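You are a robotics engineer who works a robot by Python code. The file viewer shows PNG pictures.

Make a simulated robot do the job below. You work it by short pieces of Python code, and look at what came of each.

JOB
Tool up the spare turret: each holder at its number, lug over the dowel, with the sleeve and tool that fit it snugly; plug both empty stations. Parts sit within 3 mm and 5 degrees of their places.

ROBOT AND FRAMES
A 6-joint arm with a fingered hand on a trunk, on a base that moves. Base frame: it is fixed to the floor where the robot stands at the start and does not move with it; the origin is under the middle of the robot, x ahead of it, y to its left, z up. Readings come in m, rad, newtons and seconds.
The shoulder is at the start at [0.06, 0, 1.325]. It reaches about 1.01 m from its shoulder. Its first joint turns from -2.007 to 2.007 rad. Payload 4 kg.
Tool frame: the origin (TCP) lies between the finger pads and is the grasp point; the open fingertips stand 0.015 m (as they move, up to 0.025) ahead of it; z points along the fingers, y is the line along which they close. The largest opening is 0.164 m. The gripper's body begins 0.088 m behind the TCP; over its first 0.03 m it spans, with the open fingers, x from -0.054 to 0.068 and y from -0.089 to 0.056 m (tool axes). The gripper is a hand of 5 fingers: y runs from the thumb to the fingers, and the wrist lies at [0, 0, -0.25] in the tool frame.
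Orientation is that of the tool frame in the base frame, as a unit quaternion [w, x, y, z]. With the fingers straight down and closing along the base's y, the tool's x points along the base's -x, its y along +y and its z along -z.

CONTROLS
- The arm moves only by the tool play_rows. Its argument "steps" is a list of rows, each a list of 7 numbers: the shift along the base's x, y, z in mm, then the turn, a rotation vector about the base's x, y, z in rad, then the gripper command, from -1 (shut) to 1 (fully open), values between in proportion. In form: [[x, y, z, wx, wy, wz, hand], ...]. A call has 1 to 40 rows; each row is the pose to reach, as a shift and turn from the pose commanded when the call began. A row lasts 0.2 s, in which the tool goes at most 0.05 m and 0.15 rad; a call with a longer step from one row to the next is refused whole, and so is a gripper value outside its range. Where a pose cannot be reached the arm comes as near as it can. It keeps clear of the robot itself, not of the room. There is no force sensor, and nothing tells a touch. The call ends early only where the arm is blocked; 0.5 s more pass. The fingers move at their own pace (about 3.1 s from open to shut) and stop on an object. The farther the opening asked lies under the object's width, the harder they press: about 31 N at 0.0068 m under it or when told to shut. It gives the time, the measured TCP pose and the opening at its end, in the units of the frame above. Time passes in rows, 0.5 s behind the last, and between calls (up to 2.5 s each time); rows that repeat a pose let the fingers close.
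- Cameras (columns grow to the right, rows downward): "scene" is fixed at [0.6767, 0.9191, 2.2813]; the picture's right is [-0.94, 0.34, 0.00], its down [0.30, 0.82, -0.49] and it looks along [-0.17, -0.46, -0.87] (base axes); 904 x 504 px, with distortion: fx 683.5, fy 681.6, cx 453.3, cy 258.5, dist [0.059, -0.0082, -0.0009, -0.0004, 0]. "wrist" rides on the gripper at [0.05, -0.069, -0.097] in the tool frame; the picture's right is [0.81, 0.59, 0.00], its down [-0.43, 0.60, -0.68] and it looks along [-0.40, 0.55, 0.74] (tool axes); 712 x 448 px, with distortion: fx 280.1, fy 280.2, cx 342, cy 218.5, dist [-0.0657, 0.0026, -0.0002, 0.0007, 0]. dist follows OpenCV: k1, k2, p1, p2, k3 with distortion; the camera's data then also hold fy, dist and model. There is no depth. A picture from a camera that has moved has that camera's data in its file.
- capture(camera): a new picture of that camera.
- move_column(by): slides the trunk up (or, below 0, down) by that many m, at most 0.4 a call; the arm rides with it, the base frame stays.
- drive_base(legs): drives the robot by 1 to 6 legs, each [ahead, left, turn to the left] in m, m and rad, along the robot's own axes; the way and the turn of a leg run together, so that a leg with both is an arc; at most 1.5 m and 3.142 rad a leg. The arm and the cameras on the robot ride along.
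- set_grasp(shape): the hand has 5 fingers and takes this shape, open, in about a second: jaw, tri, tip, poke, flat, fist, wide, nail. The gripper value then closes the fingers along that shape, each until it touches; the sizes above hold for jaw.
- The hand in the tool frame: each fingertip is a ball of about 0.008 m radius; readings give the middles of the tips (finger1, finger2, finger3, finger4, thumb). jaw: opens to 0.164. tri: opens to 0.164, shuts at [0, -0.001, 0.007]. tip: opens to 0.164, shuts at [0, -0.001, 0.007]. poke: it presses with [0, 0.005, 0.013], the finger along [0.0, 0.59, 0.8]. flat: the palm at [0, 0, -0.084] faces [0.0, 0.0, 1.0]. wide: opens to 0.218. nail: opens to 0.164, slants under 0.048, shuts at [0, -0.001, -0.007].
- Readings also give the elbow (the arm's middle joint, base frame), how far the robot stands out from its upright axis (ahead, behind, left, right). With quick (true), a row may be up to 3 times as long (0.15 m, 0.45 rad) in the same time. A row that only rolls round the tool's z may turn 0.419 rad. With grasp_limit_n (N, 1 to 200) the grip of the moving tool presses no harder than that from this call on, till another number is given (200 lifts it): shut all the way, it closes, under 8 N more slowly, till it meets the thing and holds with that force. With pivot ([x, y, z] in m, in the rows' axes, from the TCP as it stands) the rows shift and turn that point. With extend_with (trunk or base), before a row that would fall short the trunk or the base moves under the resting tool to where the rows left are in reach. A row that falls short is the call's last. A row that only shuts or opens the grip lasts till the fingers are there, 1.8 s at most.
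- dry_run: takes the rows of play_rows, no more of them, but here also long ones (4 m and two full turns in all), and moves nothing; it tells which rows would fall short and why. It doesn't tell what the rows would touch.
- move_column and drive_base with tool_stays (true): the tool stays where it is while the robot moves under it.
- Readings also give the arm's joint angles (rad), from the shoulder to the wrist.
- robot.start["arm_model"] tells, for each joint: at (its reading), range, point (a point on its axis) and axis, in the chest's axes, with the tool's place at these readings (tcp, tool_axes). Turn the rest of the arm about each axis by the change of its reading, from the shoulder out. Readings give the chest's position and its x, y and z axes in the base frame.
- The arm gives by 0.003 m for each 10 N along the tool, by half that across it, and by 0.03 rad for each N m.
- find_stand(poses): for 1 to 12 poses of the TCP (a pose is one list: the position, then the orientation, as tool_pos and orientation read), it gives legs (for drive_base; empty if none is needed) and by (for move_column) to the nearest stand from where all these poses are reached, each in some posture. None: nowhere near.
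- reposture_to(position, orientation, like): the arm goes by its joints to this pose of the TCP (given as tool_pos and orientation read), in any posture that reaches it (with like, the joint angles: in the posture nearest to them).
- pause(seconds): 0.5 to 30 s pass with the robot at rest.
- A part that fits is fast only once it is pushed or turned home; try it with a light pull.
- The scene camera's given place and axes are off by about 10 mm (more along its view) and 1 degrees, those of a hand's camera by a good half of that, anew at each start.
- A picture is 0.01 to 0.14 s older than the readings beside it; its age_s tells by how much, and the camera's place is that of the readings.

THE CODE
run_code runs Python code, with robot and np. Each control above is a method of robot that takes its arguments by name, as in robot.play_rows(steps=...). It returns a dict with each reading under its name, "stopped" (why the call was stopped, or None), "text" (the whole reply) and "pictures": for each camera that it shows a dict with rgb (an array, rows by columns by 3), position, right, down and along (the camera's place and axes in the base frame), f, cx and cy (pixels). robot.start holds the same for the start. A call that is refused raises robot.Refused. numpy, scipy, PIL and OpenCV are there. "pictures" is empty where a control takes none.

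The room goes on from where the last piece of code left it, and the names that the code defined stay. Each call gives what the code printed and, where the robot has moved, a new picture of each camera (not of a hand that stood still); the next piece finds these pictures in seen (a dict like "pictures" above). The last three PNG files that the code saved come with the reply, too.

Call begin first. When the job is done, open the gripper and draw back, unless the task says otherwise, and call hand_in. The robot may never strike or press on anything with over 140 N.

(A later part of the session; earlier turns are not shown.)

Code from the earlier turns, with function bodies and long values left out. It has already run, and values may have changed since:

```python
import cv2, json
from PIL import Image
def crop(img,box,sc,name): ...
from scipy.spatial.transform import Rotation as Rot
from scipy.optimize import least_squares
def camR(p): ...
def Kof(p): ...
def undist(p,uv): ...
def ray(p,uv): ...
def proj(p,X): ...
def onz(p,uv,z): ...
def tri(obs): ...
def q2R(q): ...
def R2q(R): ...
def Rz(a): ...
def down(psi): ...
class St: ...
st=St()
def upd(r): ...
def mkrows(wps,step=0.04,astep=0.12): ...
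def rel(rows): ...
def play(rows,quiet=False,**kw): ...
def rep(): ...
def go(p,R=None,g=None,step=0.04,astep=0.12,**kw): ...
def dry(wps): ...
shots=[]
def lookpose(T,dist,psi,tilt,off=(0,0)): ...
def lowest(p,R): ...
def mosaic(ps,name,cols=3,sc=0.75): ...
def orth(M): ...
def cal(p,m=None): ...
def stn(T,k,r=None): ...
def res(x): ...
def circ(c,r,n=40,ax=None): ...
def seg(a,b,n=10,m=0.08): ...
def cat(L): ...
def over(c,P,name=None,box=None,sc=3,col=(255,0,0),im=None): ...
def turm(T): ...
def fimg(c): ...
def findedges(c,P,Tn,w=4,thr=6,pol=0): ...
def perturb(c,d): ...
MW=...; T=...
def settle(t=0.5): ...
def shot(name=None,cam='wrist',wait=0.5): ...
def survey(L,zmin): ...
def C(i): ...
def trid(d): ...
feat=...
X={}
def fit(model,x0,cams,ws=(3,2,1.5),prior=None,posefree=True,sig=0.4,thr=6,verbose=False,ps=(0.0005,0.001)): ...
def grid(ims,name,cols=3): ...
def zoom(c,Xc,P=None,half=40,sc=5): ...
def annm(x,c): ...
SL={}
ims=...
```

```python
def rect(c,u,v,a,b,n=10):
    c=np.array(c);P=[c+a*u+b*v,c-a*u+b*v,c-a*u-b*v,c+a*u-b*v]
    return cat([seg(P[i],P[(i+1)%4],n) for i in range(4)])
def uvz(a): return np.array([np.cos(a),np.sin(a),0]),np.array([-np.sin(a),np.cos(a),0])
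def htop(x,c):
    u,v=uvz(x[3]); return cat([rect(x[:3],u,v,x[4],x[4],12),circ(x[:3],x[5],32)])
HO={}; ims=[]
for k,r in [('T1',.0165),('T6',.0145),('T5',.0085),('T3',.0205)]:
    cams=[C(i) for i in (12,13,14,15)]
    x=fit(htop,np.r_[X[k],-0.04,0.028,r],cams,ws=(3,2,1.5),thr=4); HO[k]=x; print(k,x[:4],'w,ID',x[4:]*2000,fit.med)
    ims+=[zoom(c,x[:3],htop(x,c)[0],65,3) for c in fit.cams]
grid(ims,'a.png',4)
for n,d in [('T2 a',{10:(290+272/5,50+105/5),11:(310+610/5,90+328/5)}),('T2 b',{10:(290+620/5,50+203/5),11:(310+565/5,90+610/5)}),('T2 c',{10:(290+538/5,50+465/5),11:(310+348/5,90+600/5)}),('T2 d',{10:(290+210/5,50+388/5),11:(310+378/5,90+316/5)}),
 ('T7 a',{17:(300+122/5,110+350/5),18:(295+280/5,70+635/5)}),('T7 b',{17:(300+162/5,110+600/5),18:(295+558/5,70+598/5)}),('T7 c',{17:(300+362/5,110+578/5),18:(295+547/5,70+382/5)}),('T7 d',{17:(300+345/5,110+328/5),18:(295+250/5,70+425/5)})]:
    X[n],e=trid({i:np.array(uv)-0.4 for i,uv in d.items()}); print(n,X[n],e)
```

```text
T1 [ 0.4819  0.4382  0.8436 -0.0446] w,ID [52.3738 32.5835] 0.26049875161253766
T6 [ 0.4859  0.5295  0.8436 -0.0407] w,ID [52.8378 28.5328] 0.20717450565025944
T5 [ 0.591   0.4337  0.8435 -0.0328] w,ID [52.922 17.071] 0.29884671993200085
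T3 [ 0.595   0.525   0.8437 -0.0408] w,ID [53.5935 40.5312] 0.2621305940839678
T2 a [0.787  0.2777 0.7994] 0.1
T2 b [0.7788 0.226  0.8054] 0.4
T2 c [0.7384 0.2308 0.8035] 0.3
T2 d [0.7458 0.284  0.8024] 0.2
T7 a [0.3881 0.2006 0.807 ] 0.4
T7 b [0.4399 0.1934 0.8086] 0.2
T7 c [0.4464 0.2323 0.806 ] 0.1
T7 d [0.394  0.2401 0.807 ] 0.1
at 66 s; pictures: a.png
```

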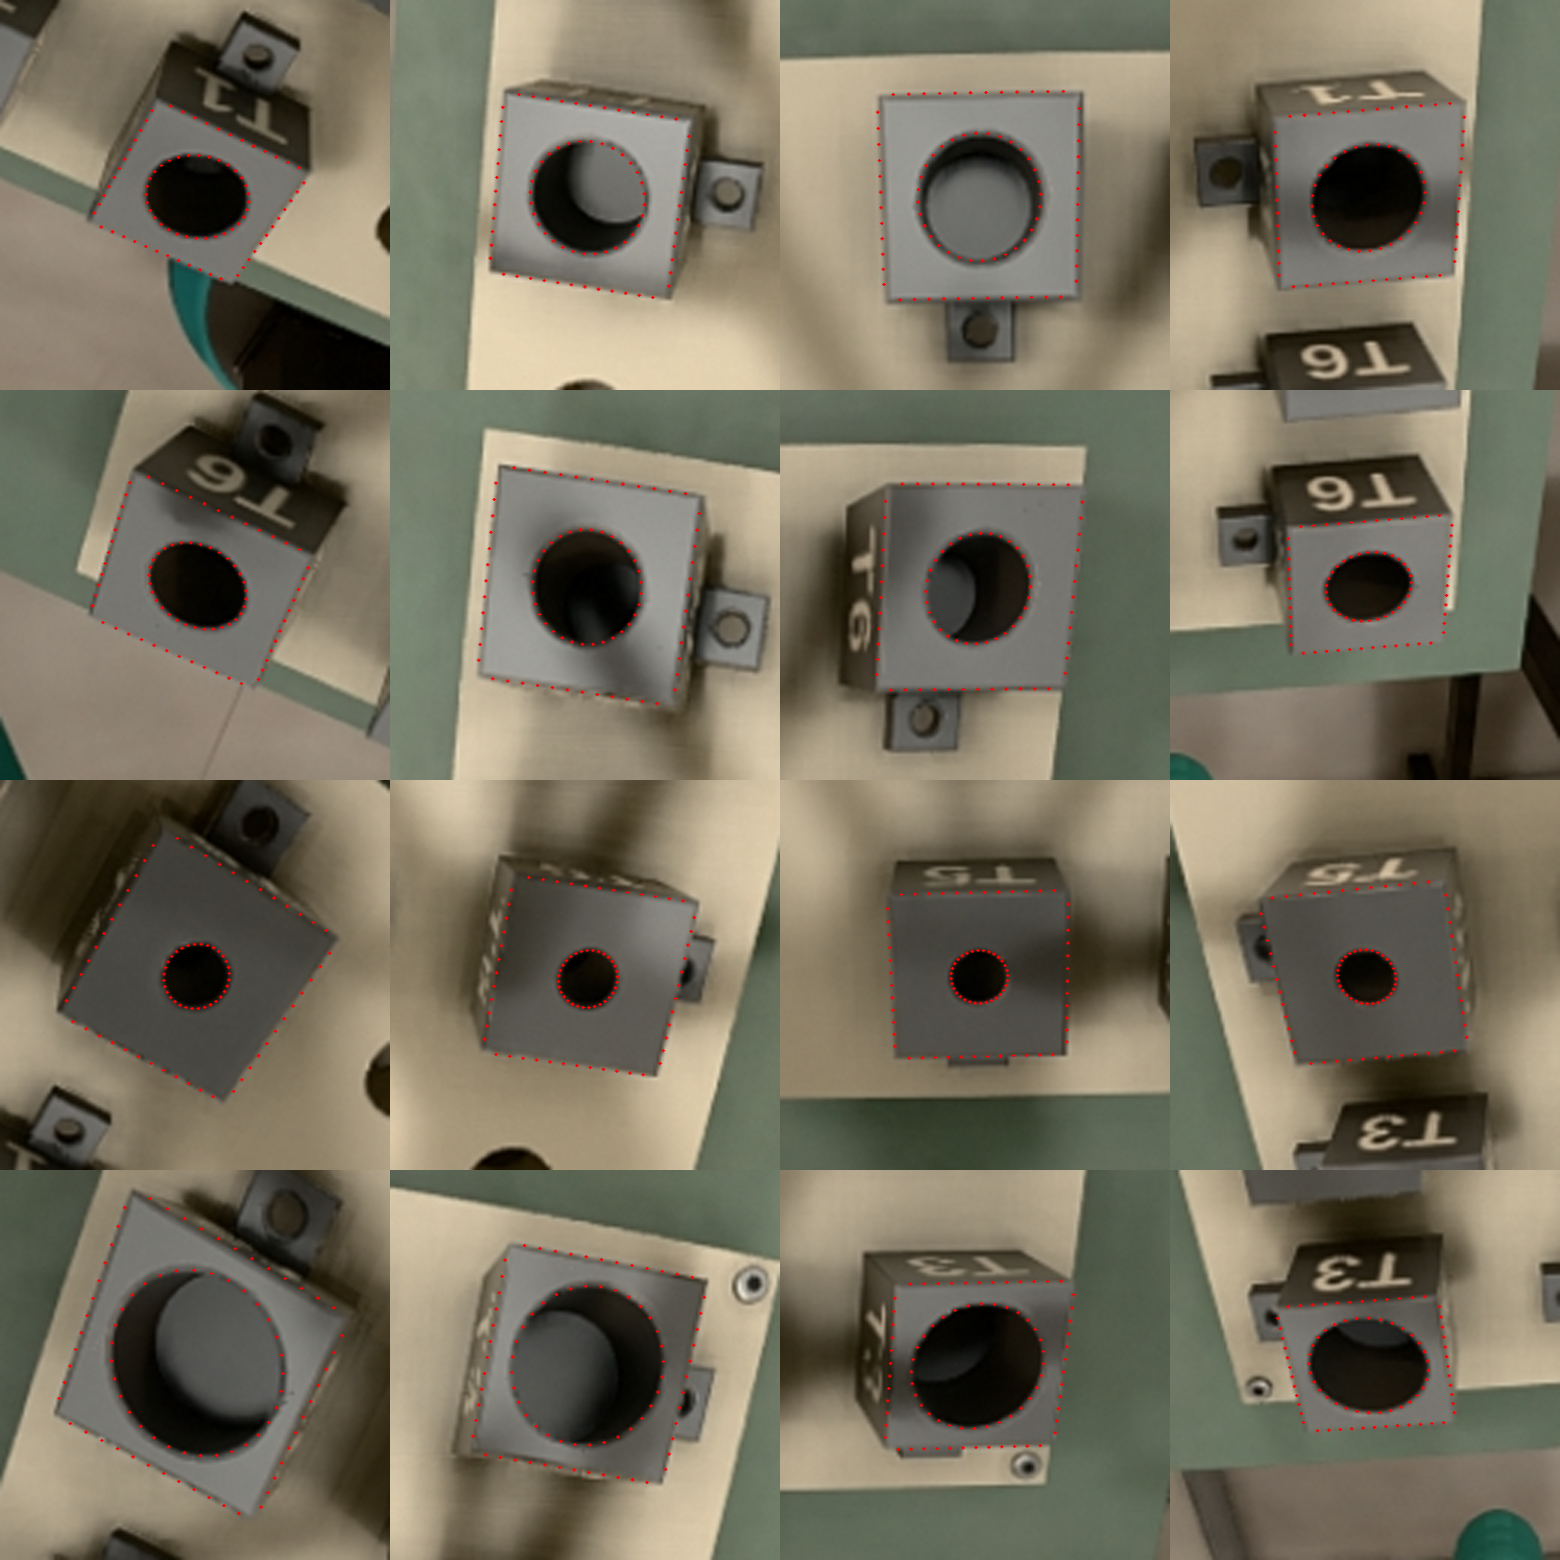

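```python
_fe=findedges
def findedges(c,P,Tn,vis=None,w=4,thr=6,pol=0):
    idx,e,n=_fe(c,P,Tn,w,thr,pol)
    if vis is not None and len(idx):
        k=vis[idx]; idx,e,n=idx[k],e[k],n[k]
    if 'mask' in c and len(idx):
        k=~c['mask'][np.clip(np.round(e[:,1]).astype(int),0,c['mask'].shape[0]-1),np.clip(np.round(e[:,0]).astype(int),0,c['mask'].shape[1]-1)]; idx,e,n=idx[k],e[k],n[k]
    return idx,e,n
def boxedges(lo,hi,n=8):
    L=[]
    for ax in range(3):
        o=[a for a in range(3) if a!=ax]
        for s1 in (lo,hi):
            for s2 in (lo,hi):
                a=np.zeros(3);a[o[0]]=s1[o[0]];a[o[1]]=s2[o[1]];b=a.copy();a[ax]=lo[ax];b[ax]=hi[ax];L.append(seg(a,b,n,0.12))
    return cat(L)
def hitbox(P,cam,lo,hi,eps=0.0004):
    lo=np.array(lo)+eps;hi=np.array(hi)-eps; d=cam-P; d[np.abs(d)<1e-9]=1e-9
    t1=(lo-P)/d;t2=(hi-P)/d; tn=np.minimum(t1,t2).max(1); tf=np.maximum(t1,t2).min(1)
    return (tf>tn)&(tf>0)
def hitcyl(P,cam,r,z0,z1,eps=0.0004,c=(0,0)):
    d=cam-P; d/=np.linalg.norm(d,axis=1,keepdims=True); h=np.zeros(len(P),bool)
    for t in np.r_[0.001,0.002,np.arange(0.003,0.12,0.002)]:
        Q=P+d*t; h|=(np.hypot(Q[:,0]-c[0],Q[:,1]-c[1])<r-eps)&(Q[:,2]>z0+eps)&(Q[:,2]<z1-eps)
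    return h
def cylsil(cam,r,z0,z1,n=8,m=0.08):
    d=np.hypot(cam[0],cam[1]); a=np.arctan2(cam[1],cam[0]); b=np.arccos(min(r/d,0.999))
    return cat([seg([r*np.cos(a+s*b),r*np.sin(a+s*b),z0],[r*np.cos(a+s*b),r*np.sin(a+s*b),z1],n,m) for s in (1,-1)])
HS=dict(w=0.0265,h=0.04,rs=0.015,L=0.045,xl=0.049,yl=0.011,tl=0.008,xh=0.039,rh=0.005)
def holder_local(cam,hs,rb,vis=True):
    w,h=hs['w'],hs['h']; b=([-w,-w,0],[w,w,h]); l=([w,-hs['yl'],0],[hs['xl'],hs['yl'],hs['tl']])
    L=[boxedges(*b,n=10),boxedges(*l,n=4),cylsil(cam,hs['rs'],-hs['L']+0.002,0,10),circ([0,0,-hs['L']+0.002],hs['rs'],24),circ([0,0,h],rb,32),circ([hs['xh'],0,hs['tl']],hs['rh'],12)]
    P,Tn=cat(L)
    V=~(hitbox(P,cam,*b)|hitbox(P,cam,*l)|hitcyl(P,cam,hs['rs'],-hs['L'],0)) if vis else None
    return P,Tn,V
_vc={}
def holder_world(o,R,c,hs,rb,vis=True,zmin=None):
    cam=R.inv().apply(c['position']-o); P,Tn,V=holder_local(cam,hs,rb,vis)
    P=R.apply(P)+o
    if vis and zmin is not None: V&=P[:,2]>zmin
    return P,R.apply(Tn),V
def fit(model,x0,cams,ws=(3,2,1.5),prior=None,posefree=True,sig=0.4,thr=6,ps=(0.0005,0.001)):
    x0=np.array(x0,float); x=x0.copy(); n=len(x); D=np.zeros((len(cams),6))
    pr=np.full(n,1.0) if prior is None else np.array(prior,float)
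    hasv=model.__code__.co_argcount>=3
    mf=(lambda x,c:model(x,c,False)) if hasv else model
    for w in ws:
        E=[findedges(perturb(c,D[j]),*model(x,c),w=w,thr=thr) for j,c in enumerate(cams)]
        def one(y,d,j):
            idx,e,nn=E[j]
            if not len(idx): return np.zeros(0)
            return ((proj(perturb(cams[j],d),mf(y,cams[j])[0][idx])-e)*nn).sum(1)
        for it in range(3):
            N=n+(6*len(cams) if posefree else 0); H=np.zeros((N,N)); g=np.zeros(N); allr=[]
            for j,c in enumerate(cams):
                idx,e,nn=E[j]
                if not len(idx): continue
                r=one(x,D[j],j); J=np.zeros((len(r),N)); allr.append(r)
                for k in range(n):
                    y=x.copy(); y[k]+=1e-5; J[:,k]=(one(y,D[j],j)-r)/1e-5
                if posefree:
                    Pm=mf(x,c)[0][idx]
                    for k in range(6):
                        d=D[j].copy(); d[k]+=1e-5; J[:,n+6*j+k]=(((proj(perturb(c,d),Pm)-e)*nn).sum(1)-r)/1e-5
                sg=max(sig,w/5); Wt=1/(1+(r/sg)**2/2)/sg**2
                H+=J.T@(J*Wt[:,None]); g+=J.T@(Wt*r)
            pw=np.r_[1/pr**2,np.tile(np.r_[[4/ps[0]**2]*3,[4/ps[1]**2]*3],len(cams))][:N]; y=np.r_[x-x0,D.ravel()][:N]
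            dl=-np.linalg.solve(H+np.diag(pw),g+pw*y); x=x+dl[:n]
            if posefree: D=D+dl[n:].reshape(-1,6)
    fit.med=np.median(abs(np.concatenate(allr))); fit.D=D; fit.cams=[perturb(c,d) for c,d in zip(cams,D)]; fit.n=sum(len(e[0]) for e in E); fit.sd=np.sqrt(np.diag(np.linalg.inv(H+np.diag(pw))))[:n]
    return x
def visP(m): return m[0][m[2]] if len(m)>2 else m[0]
def lying0(k):
    a,b,c,d=[X[k+' '+i] for i in 'abcd']; z=(a+b-c-d); z[2]=0; z/=np.linalg.norm(z); xx=np.cross(z,[0,0,1.]); xx*=np.sign(xx@(a-b))
    o=(c+d)/2; o[2]=0.806-0.0265; return o,Rot.from_matrix(np.array([xx,np.cross(z,xx),z]).T)
keys=list(HS); LY={}; ims=[]
for k,ids,rb in [('T2',(10,11,12,13,14,6,5),0.012),('T7',(16,17,18,14,6,3),0.012)]:
    o,R=lying0(k)
    def m(x,c,vis=True): return holder_world(x[:3],Rot.from_rotvec(x[3:6])*R,c,dict(zip(keys,x[7:])),x[6],vis)
    x=fit(m,np.r_[o,0,0,0,rb,list(HS.values())],[C(i) for i in ids],prior=[.01]*3+[.02,.02,.05]+[.004]*10,thr=4,ws=(3,3,2,1.5))
    LY[k]=(x[:3],Rot.from_rotvec(x[3:6])*R); print(k,x[:7],dict(zip(keys,np.round(x[7:]*1000,1))),fit.med); print(LY[k][1].as_matrix())
    ims+=[zoom(c,x[:3],visP(m(x,c)),65,3) for c in fit.cams[:6]]
grid(ims,'a.png',4)
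```

```text
T2 [ 0.7417  0.2577  0.7772 -0.005  -0.0106 -0.0077  0.0087] {'w': np.float64(26.8), 'h': np.float64(41.0), 'rs': np.float64(14.8), 'L': np.float64(44.5), 'xl': np.float64(47.8), 'yl': np.float64(10.7), 'tl': np.float64(8.2), 'xh': np.float64(41.8), 'rh': np.float64(6.7)} 0.2683656390670869
[[ 0.1433 -0.0106  0.9896]
 [ 0.9897  0.005  -0.1432]
 [-0.0034  0.9999  0.0112]]
T7 [ 0.421   0.2361  0.778   0.007  -0.0004  0.0048  0.012 ] {'w': np.float64(26.8), 'h': np.float64(40.8), 'rs': np.float64(14.8), 'L': np.float64(44.4), 'xl': np.float64(47.9), 'yl': np.float64(10.5), 'tl': np.float64(8.6), 'xh': np.float64(41.1), 'rh': np.float64(7.4)} 0.24598681073697223
[[-0.9886  0.0003 -0.1507]
 [ 0.1507  0.007  -0.9886]
 [ 0.0007 -1.     -0.0069]]
at 66 s; pictures: a.png
```

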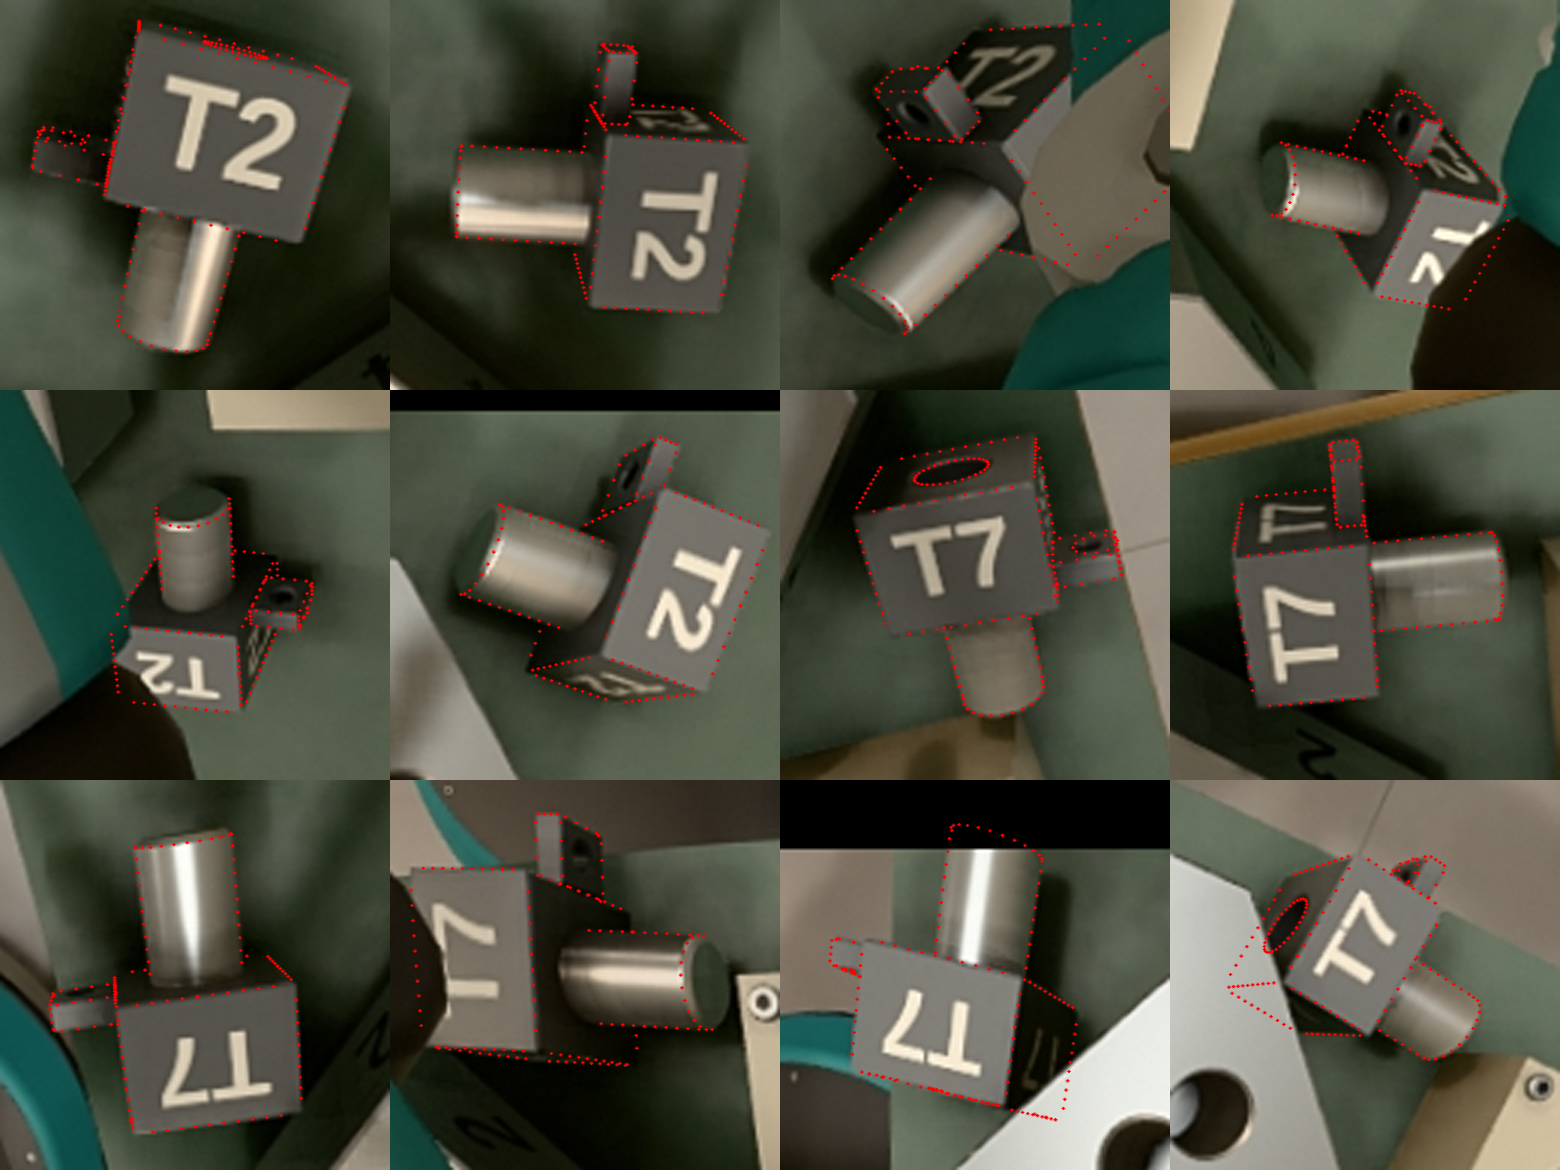

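```python
HS.update(w=0.0268,h=0.041,rs=0.0148,L=0.0445,xl=0.0479,yl=0.0106,tl=0.0083,xh=0.038,rh=0.005)
ims=[]; HP={}
for k in HO:
    def m(x,c,vis=True): return holder_world(x[:3],Rz(x[3]),c,{**HS,'xh':x[5],'rh':x[6]},x[4],vis,zmin=0.801)
    x=fit(m,np.r_[HO[k][:2],HO[k][2]-0.041,HO[k][3],HO[k][5],0.038,0.005],[C(i) for i in (12,13,14,15)],thr=4,ws=(2,2,1.5))
    HP[k]=x; print(k,x,fit.med); ims+=[zoom(c,x[:3]+[0,0,.02],visP(m(x,c)),75,2.6) for c in fit.cams]
grid(ims,'a.png',4)
# holder rack top
def m(x,c):
    u,v=uvz(x[3]); return cat([rect(x[:3],u,v,x[4],x[5],30),circ([x[6],x[7],x[2]],x[10],24),circ([x[8],x[9],x[2]],x[10],24)])
c=C(14); cr=onz(c,[(200,77),(500,71),(476,287),(229,288)],0.802); print(cr)
x=fit(m,np.r_[cr.mean(0),-0.04,0.109,0.138,X['r1'][:2],X['r2'][:2],0.0155],[C(i) for i in (10,11,12,13,14,15,16,17)],ws=(5,4,2,1.5)); RK=x; print('rack',x,fit.med)
grid([over(c,m(x,c)[0],box=(120,0,600,380),sc=1.6) for c in fit.cams[2:6]],'b.png',2)
grid([zoom(C(i),stn(T,k,0.105),None,40,6) for i,k in [(16,1),(16,2),(18,2),(10,4),(6,3),(9,5)]],'c.png',3)
```

```text
T1 [ 0.4817  0.4385  0.8012 -0.0455  0.0165  0.0385  0.0054] 0.2733366129316444
T6 [ 0.4857  0.5302  0.8013 -0.0476  0.0144  0.0386  0.0049] 0.26181826440513134
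T5 [ 0.5913  0.4338  0.8014 -0.0433  0.0086  0.038   0.0052] 0.3223035376825446
T3 [ 0.5952  0.5255  0.8013 -0.0461  0.0203  0.0377  0.0056] 0.23925529208614224
[[0.4317 0.3019 0.802 ]
 [0.4437 0.5785 0.802 ]
 [0.6653 0.5705 0.802 ]
 [0.6499 0.2922 0.802 ]]
rack [ 0.5466  0.4358  0.8003 -0.0421  0.1097  0.1397  0.478   0.3468  0.5875  0.3421  0.0159] 0.11631294819206704
at 66 s; pictures: a.png, b.png, c.png
```

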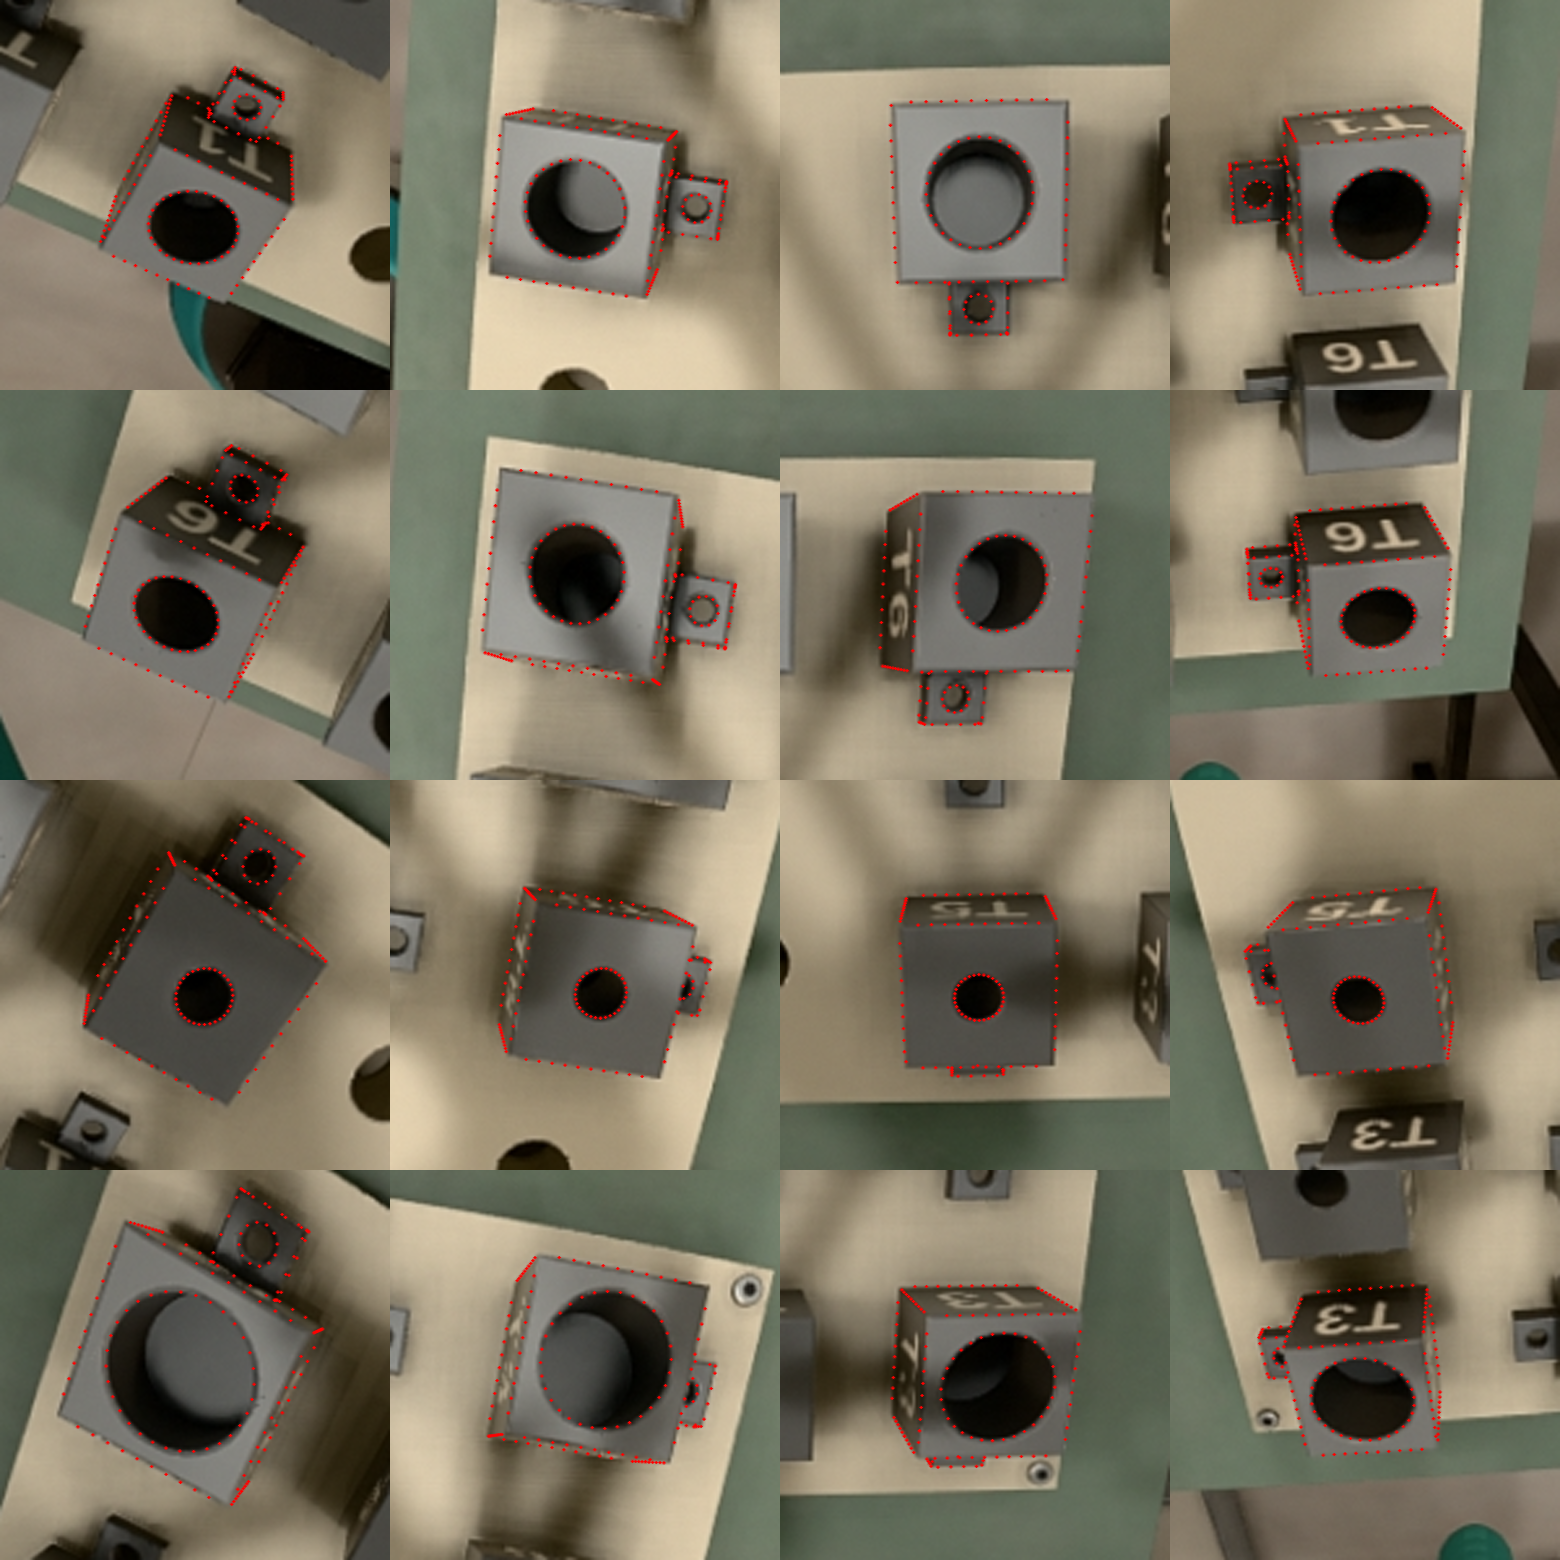

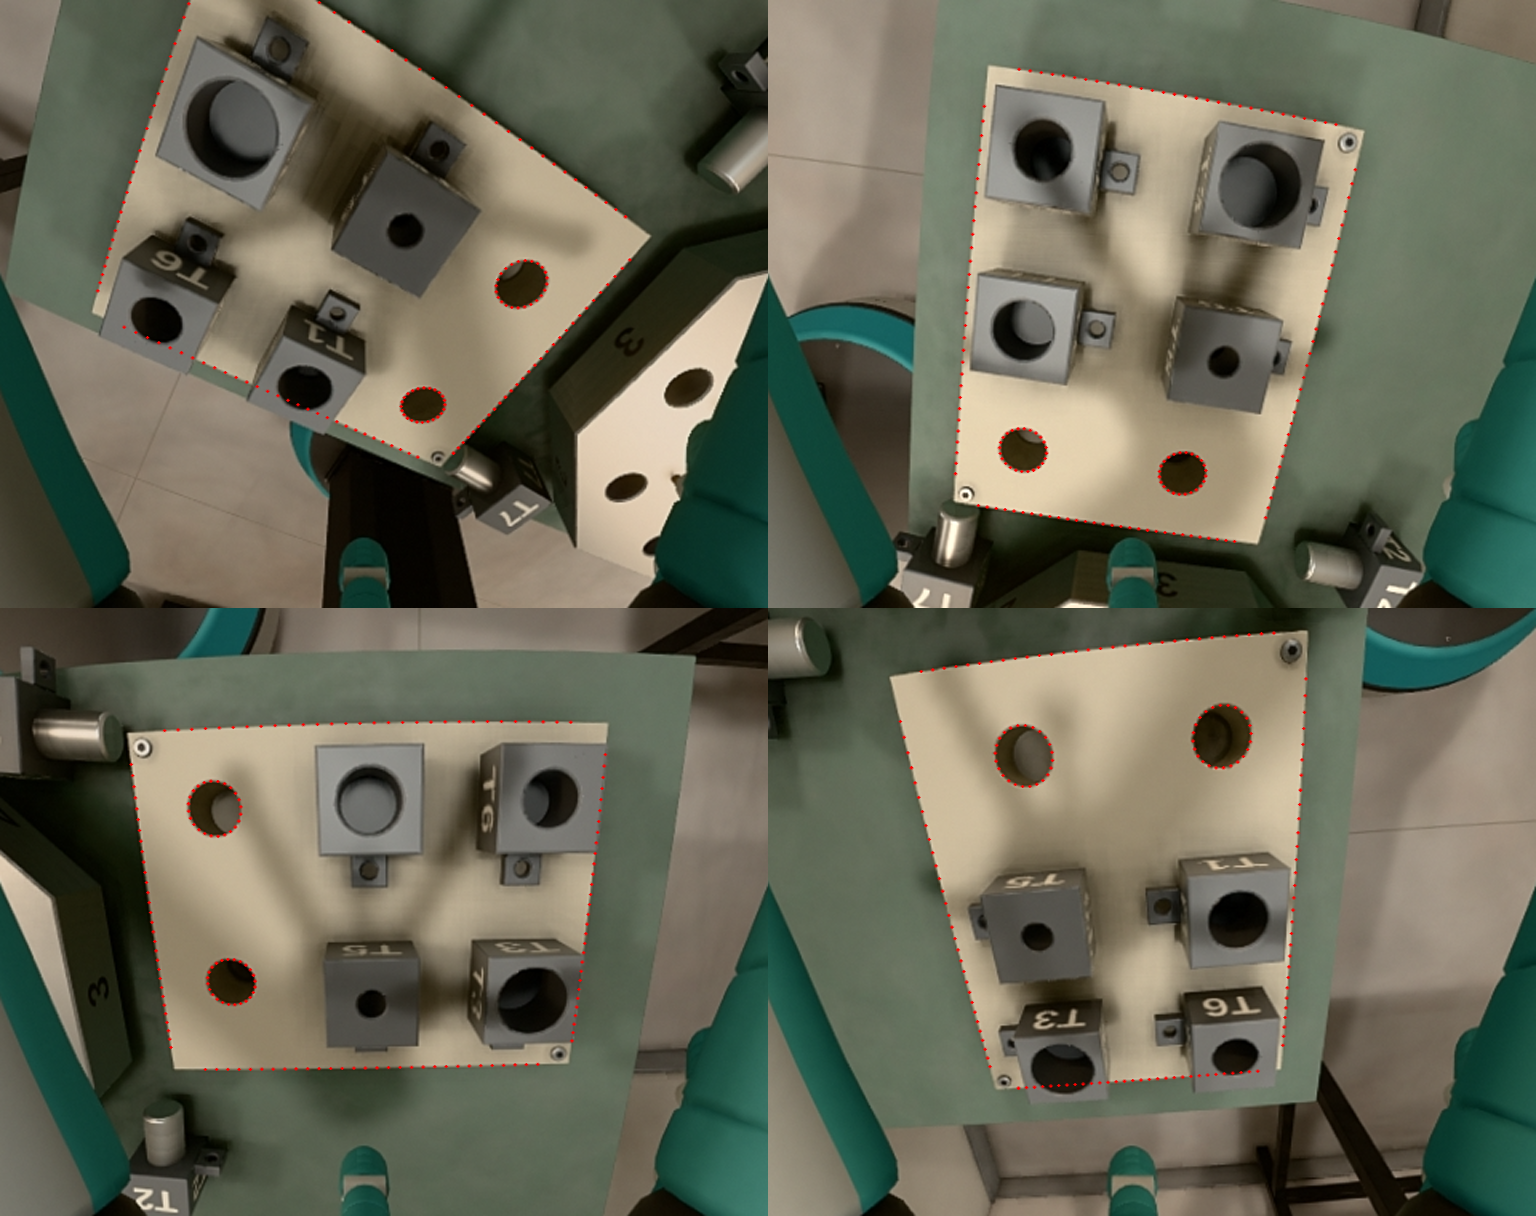

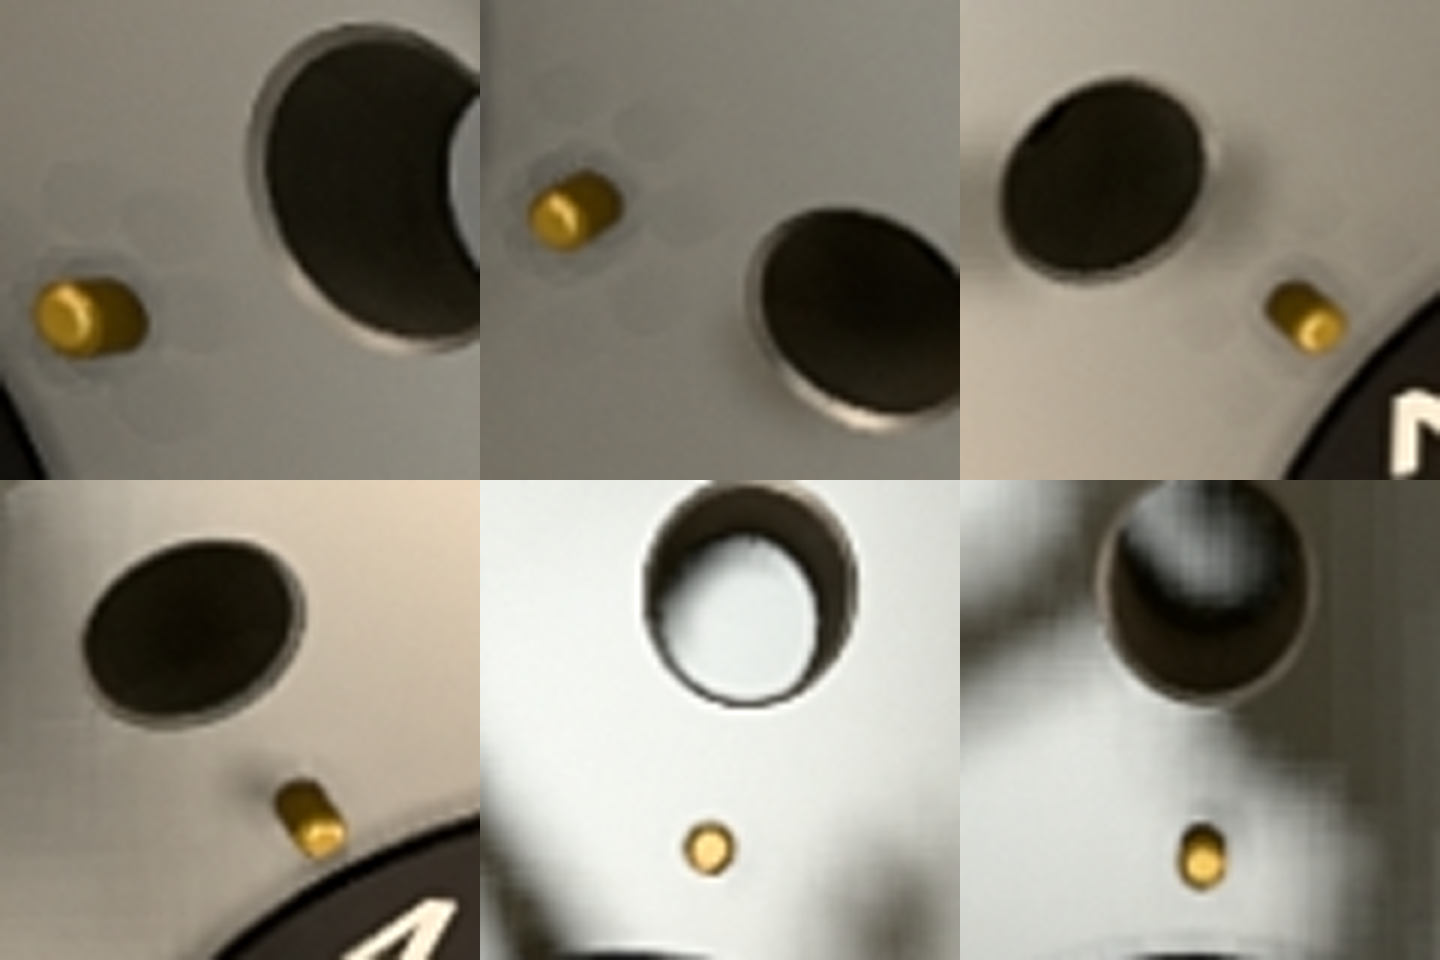

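```python
go([0.55,-0.1,1.08],down(0)); 
def grip(g,n=1,**kw):
    return play([(st.p.copy(),st.R,g)]*n,quiet=True,**kw)
FT={}
ims=[]
for sh in ('tri','tip','jaw','nail'):
    upd(robot.set_grasp(shape=sh)); st.g=1
    for g in (1,0.2,-0.3,-0.6,-0.85,-1):
        r=grip(g); r=grip(g); FT[sh,g]=np.array(r['fingertips']); print(sh,g,r['finger_gap'],(np.array(r['fingertips'])*1000).round(1).tolist())
        if g in(-0.3,-0.85): ims.append(shot(wait=0))
    grip(1)
mosaic(ims,'a.png',4,0.6)
```

```text
t 68.5 pos [ 0.5506 -0.0986  1.0812] err mm [0.6 1.4 1.2] rot [-0.002  0.002 -0.006] gap 0.2174 q [0.199, 0.508, 0.0, 1.923, -0.003, 0.709, -1.763]
tri 1 0.1631 [[111.5, -35.7, -8.6], [53.0, 72.4, 6.9], [-52.7, 73.2, 6.4], [-110.2, -35.8, -9.0], [0.2, -90.0, 5.9]]
tri 0.2 0.098 [[113.2, -37.0, -11.2], [34.5, 45.8, 7.9], [-34.3, 44.9, 6.8], [-111.9, -37.0, -11.4], [0.2, -57.3, 7.0]]
tri -0.3 0.0574 [[113.2, -37.0, -11.2], [22.3, 29.1, 6.0], [-21.9, 30.4, 5.8], [-111.9, -37.0, -11.4], [0.5, -36.5, 7.3]]
tri -0.6 0.0327 [[111.7, -37.7, -10.7], [13.6, 18.9, 6.4], [-14.1, 19.1, 5.9], [-112.5, -38.1, -11.4], [0.0, -23.8, 6.1]]
tri -0.85 0.0119 [[112.7, -36.2, -10.7], [7.8, 10.8, 5.5], [-8.0, 11.0, 6.1], [-113.4, -36.1, -10.4], [-1.0, -13.7, 7.1]]
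tri -1 0.0001 [[95.4, -31.6, 2.4], [6.2, 5.5, 7.9], [-6.4, 3.9, 9.7], [-96.2, -30.8, 1.4], [0.7, -2.1, 5.8]]
tip 1 0.1635 [[111.9, -37.1, -10.7], [53.1, 72.2, 6.4], [-53.6, 72.5, 7.2], [-112.0, -37.6, -11.0], [-0.1, -89.8, 7.4]]
tip 0.2 0.0979 [[111.6, -36.2, -9.9], [33.4, 45.5, 5.7], [-34.0, 45.7, 6.8], [-112.0, -36.3, -10.9], [-0.3, -56.8, 6.8]]
tip -0.3 0.0572 [[110.7, -35.6, -9.6], [20.5, 30.0, 5.9], [-21.3, 28.5, 7.0], [-110.1, -35.3, -9.5], [0.1, -35.6, 6.8]]
tip -0.6 0.0321 [[112.7, -35.5, -9.4], [15.1, 19.8, 6.1], [-14.4, 19.7, 7.0], [-112.0, -36.0, -9.8], [0.6, -23.4, 6.9]]
tip -0.85 0.0112 [[110.1, -36.0, -7.8], [7.9, 11.2, 6.7], [-7.7, 10.3, 7.1], [-110.6, -35.9, -8.4], [0.5, -13.9, 6.8]]
tip -1 0.0 [[101.3, -33.8, -1.5], [5.2, 3.8, 9.7], [-6.1, 5.1, 8.6], [-100.0, -32.9, 0.1], [-0.4, -1.8, 5.0]]
jaw 1 0.163 [[86.3, -27.7, 6.3], [53.4, 72.6, 6.0], [-53.1, 72.6, 7.0], [-85.9, -27.6, 7.7], [0.4, -90.1, 7.2]]
jaw 0.2 0.098 [[54.5, -17.7, 6.5], [33.1, 46.4, 6.0], [-33.5, 45.9, 6.5], [-54.2, -17.2, 6.1], [-0.2, -57.0, 6.4]]
jaw -0.3 0.058 [[34.8, -10.4, 6.7], [20.6, 28.6, 6.8], [-20.4, 29.5, 6.1], [-35.1, -10.8, 6.5], [0.4, -37.6, 5.3]]
jaw -0.6 0.0314 [[23.6, -8.0, 6.0], [14.1, 19.1, 7.2], [-13.5, 18.8, 7.0], [-21.5, -7.1, 7.1], [-0.2, -24.0, 5.9]]
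jaw -0.85 0.0118 [[12.6, -4.3, 6.5], [7.9, 10.4, 6.1], [-7.1, 10.8, 6.2], [-12.3, -3.6, 6.4], [0.0, -14.0, 7.6]]
jaw -1 0.0 [[7.8, -1.8, 10.4], [3.5, 6.9, 10.3], [-5.4, 7.4, 8.9], [-7.6, -2.6, 8.9], [0.0, -6.5, 6.8]]
nail 1 0.1637 [[111.5, -36.4, -10.2], [53.2, 72.0, 6.2], [-53.1, 72.5, 6.3], [-112.7, -36.8, -10.4], [0.0, -90.4, 6.5]]
nail 0.2 0.0979 [[110.7, -36.4, -8.7], [34.8, 46.9, 7.0], [-33.4, 45.7, 7.4], [-111.2, -36.3, -9.5], [-0.1, -57.3, 5.7]]
nail -0.3 0.0564 [[111.5, -35.7, -9.3], [21.2, 30.7, -2.3], [-21.3, 29.0, -1.9], [-112.9, -36.6, -11.1], [-0.2, -37.2, -1.9]]
nail -0.6 0.0318 [[112.8, -37.3, -10.8], [14.1, 19.0, -6.4], [-13.7, 18.9, -6.9], [-112.4, -36.1, -10.6], [0.0, -24.6, -8.9]]
nail -0.85 0.0125 [[108.8, -35.2, -8.5], [8.4, 11.0, -8.2], [-8.1, 10.7, -7.9], [-109.1, -35.9, -7.1], [0.0, -14.7, -7.6]]
nail -1 0.0001 [[96.1, -30.6, 2.9], [5.1, 4.3, -5.5], [-6.0, 3.6, -6.6], [-98.8, -32.0, 1.5], [-0.4, -5.5, -7.3]]
at 121 s; pictures: scene, wrist, a.png
```

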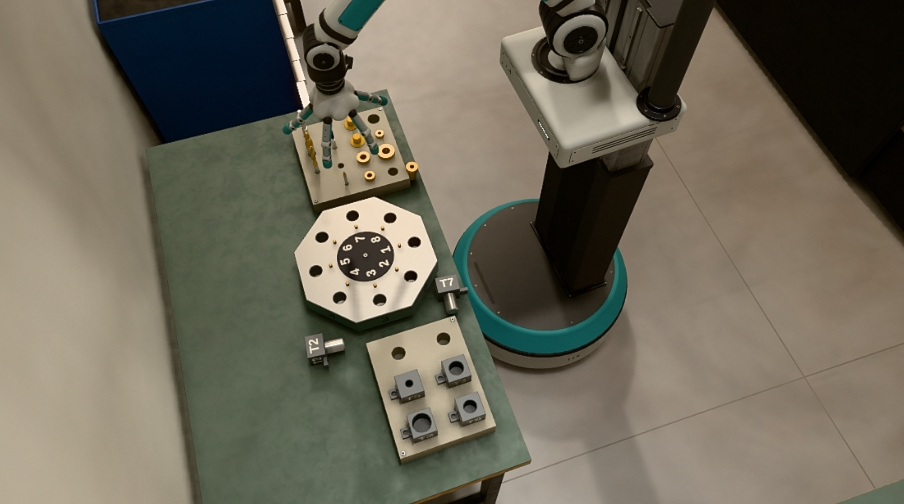

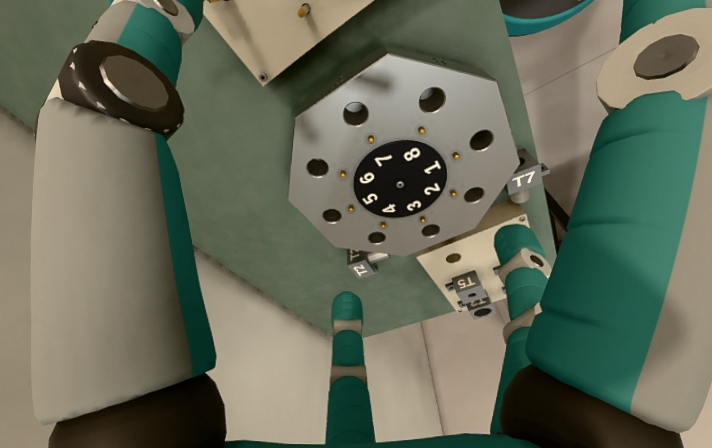

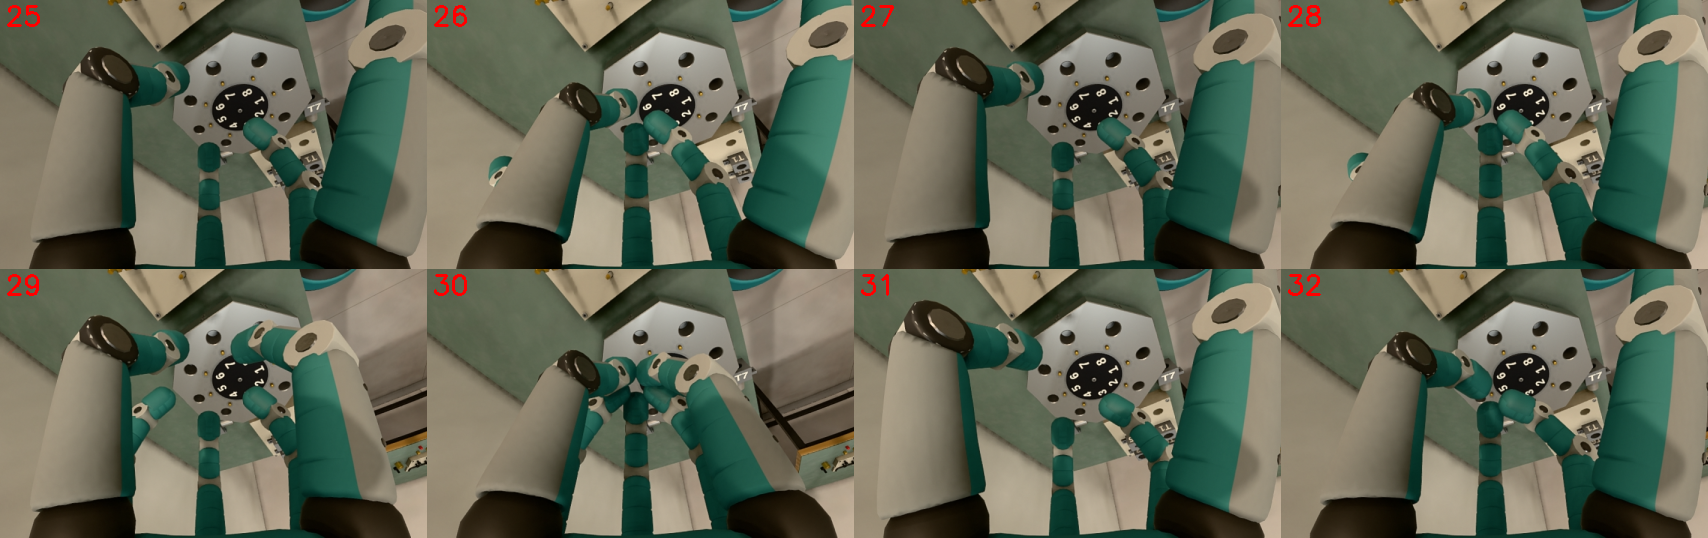

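```python
def toolcam(p):
    "calibrated camera in the tool frame"
    q=dict(p); q['position']=CAMP_true.copy(); q['right'],q['down'],q['along']=CAMR_true.T; return q
# nominal mount averaged over all shots
Ms=Rot.from_matrix([p['tR'].inv().as_matrix()@orth(camR(p)) for p in shots]).mean().as_matrix()
Ps=np.mean([p['tR'].inv().apply(p['position']-p['tp']) for p in shots],0); print(Ms,Ps,np.std([p['tR'].inv().apply(p['position']-p['tp']) for p in shots],0))
CAMP,CAMR=Ps,Ms
def setmount():
    global CAMP_true,CAMR_true
    CAMP_true=CAMP+CAMR@MW[:3]; CAMR_true=CAMR@Rot.from_rotvec(MW[3:]).as_matrix()
setmount(); print(CAMP_true)
def planegrid(c,ang,off,im,sc,box,col):
    d=np.array([np.cos(ang),np.sin(ang),0]); n=np.array([-d[1],d[0],0]); n*=np.sign(n@c['position'])
    for r in np.arange(0,0.091,0.01):
        for z in np.arange(0.02,-0.091,-0.01):
            u,v=proj(c,d*r+n*off+[0,0,z])[0]; pt=(int((u-box[0]+.5)*sc),int((v-box[1]+.5)*sc))
            cv2.circle(im,pt,2,col,-1)
            if round(r*100)%2==0 and round(z*100)%2==0: cv2.putText(im,'%d,%d'%(round(r*1000),round(z*1000)),pt,0,0.4,col,1)
for i,nm in ((25,'a.png'),(26,'b.png')):
    c=toolcam(shots[i]); box=(40,40,600,448); im=over(c,np.array(c['tips']),box=box,sc=2.6,col=(255,0,255))
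    planegrid(c,-np.pi/2,0.0,im,2.6,box,(255,0,0)); planegrid(c,np.radians(54),0.0,im,2.6,box,(255,255,0)); Image.fromarray(im).save(nm)
```

```text
[[ 0.8087 -0.433  -0.3981]
 [ 0.5882  0.595   0.5477]
 [-0.0003 -0.6771  0.7359]] [ 0.0504 -0.0692 -0.0961] [0.0007 0.0007 0.0009]
[ 0.0436 -0.0641 -0.0941]
at 121 s; pictures: a.png, b.png
```

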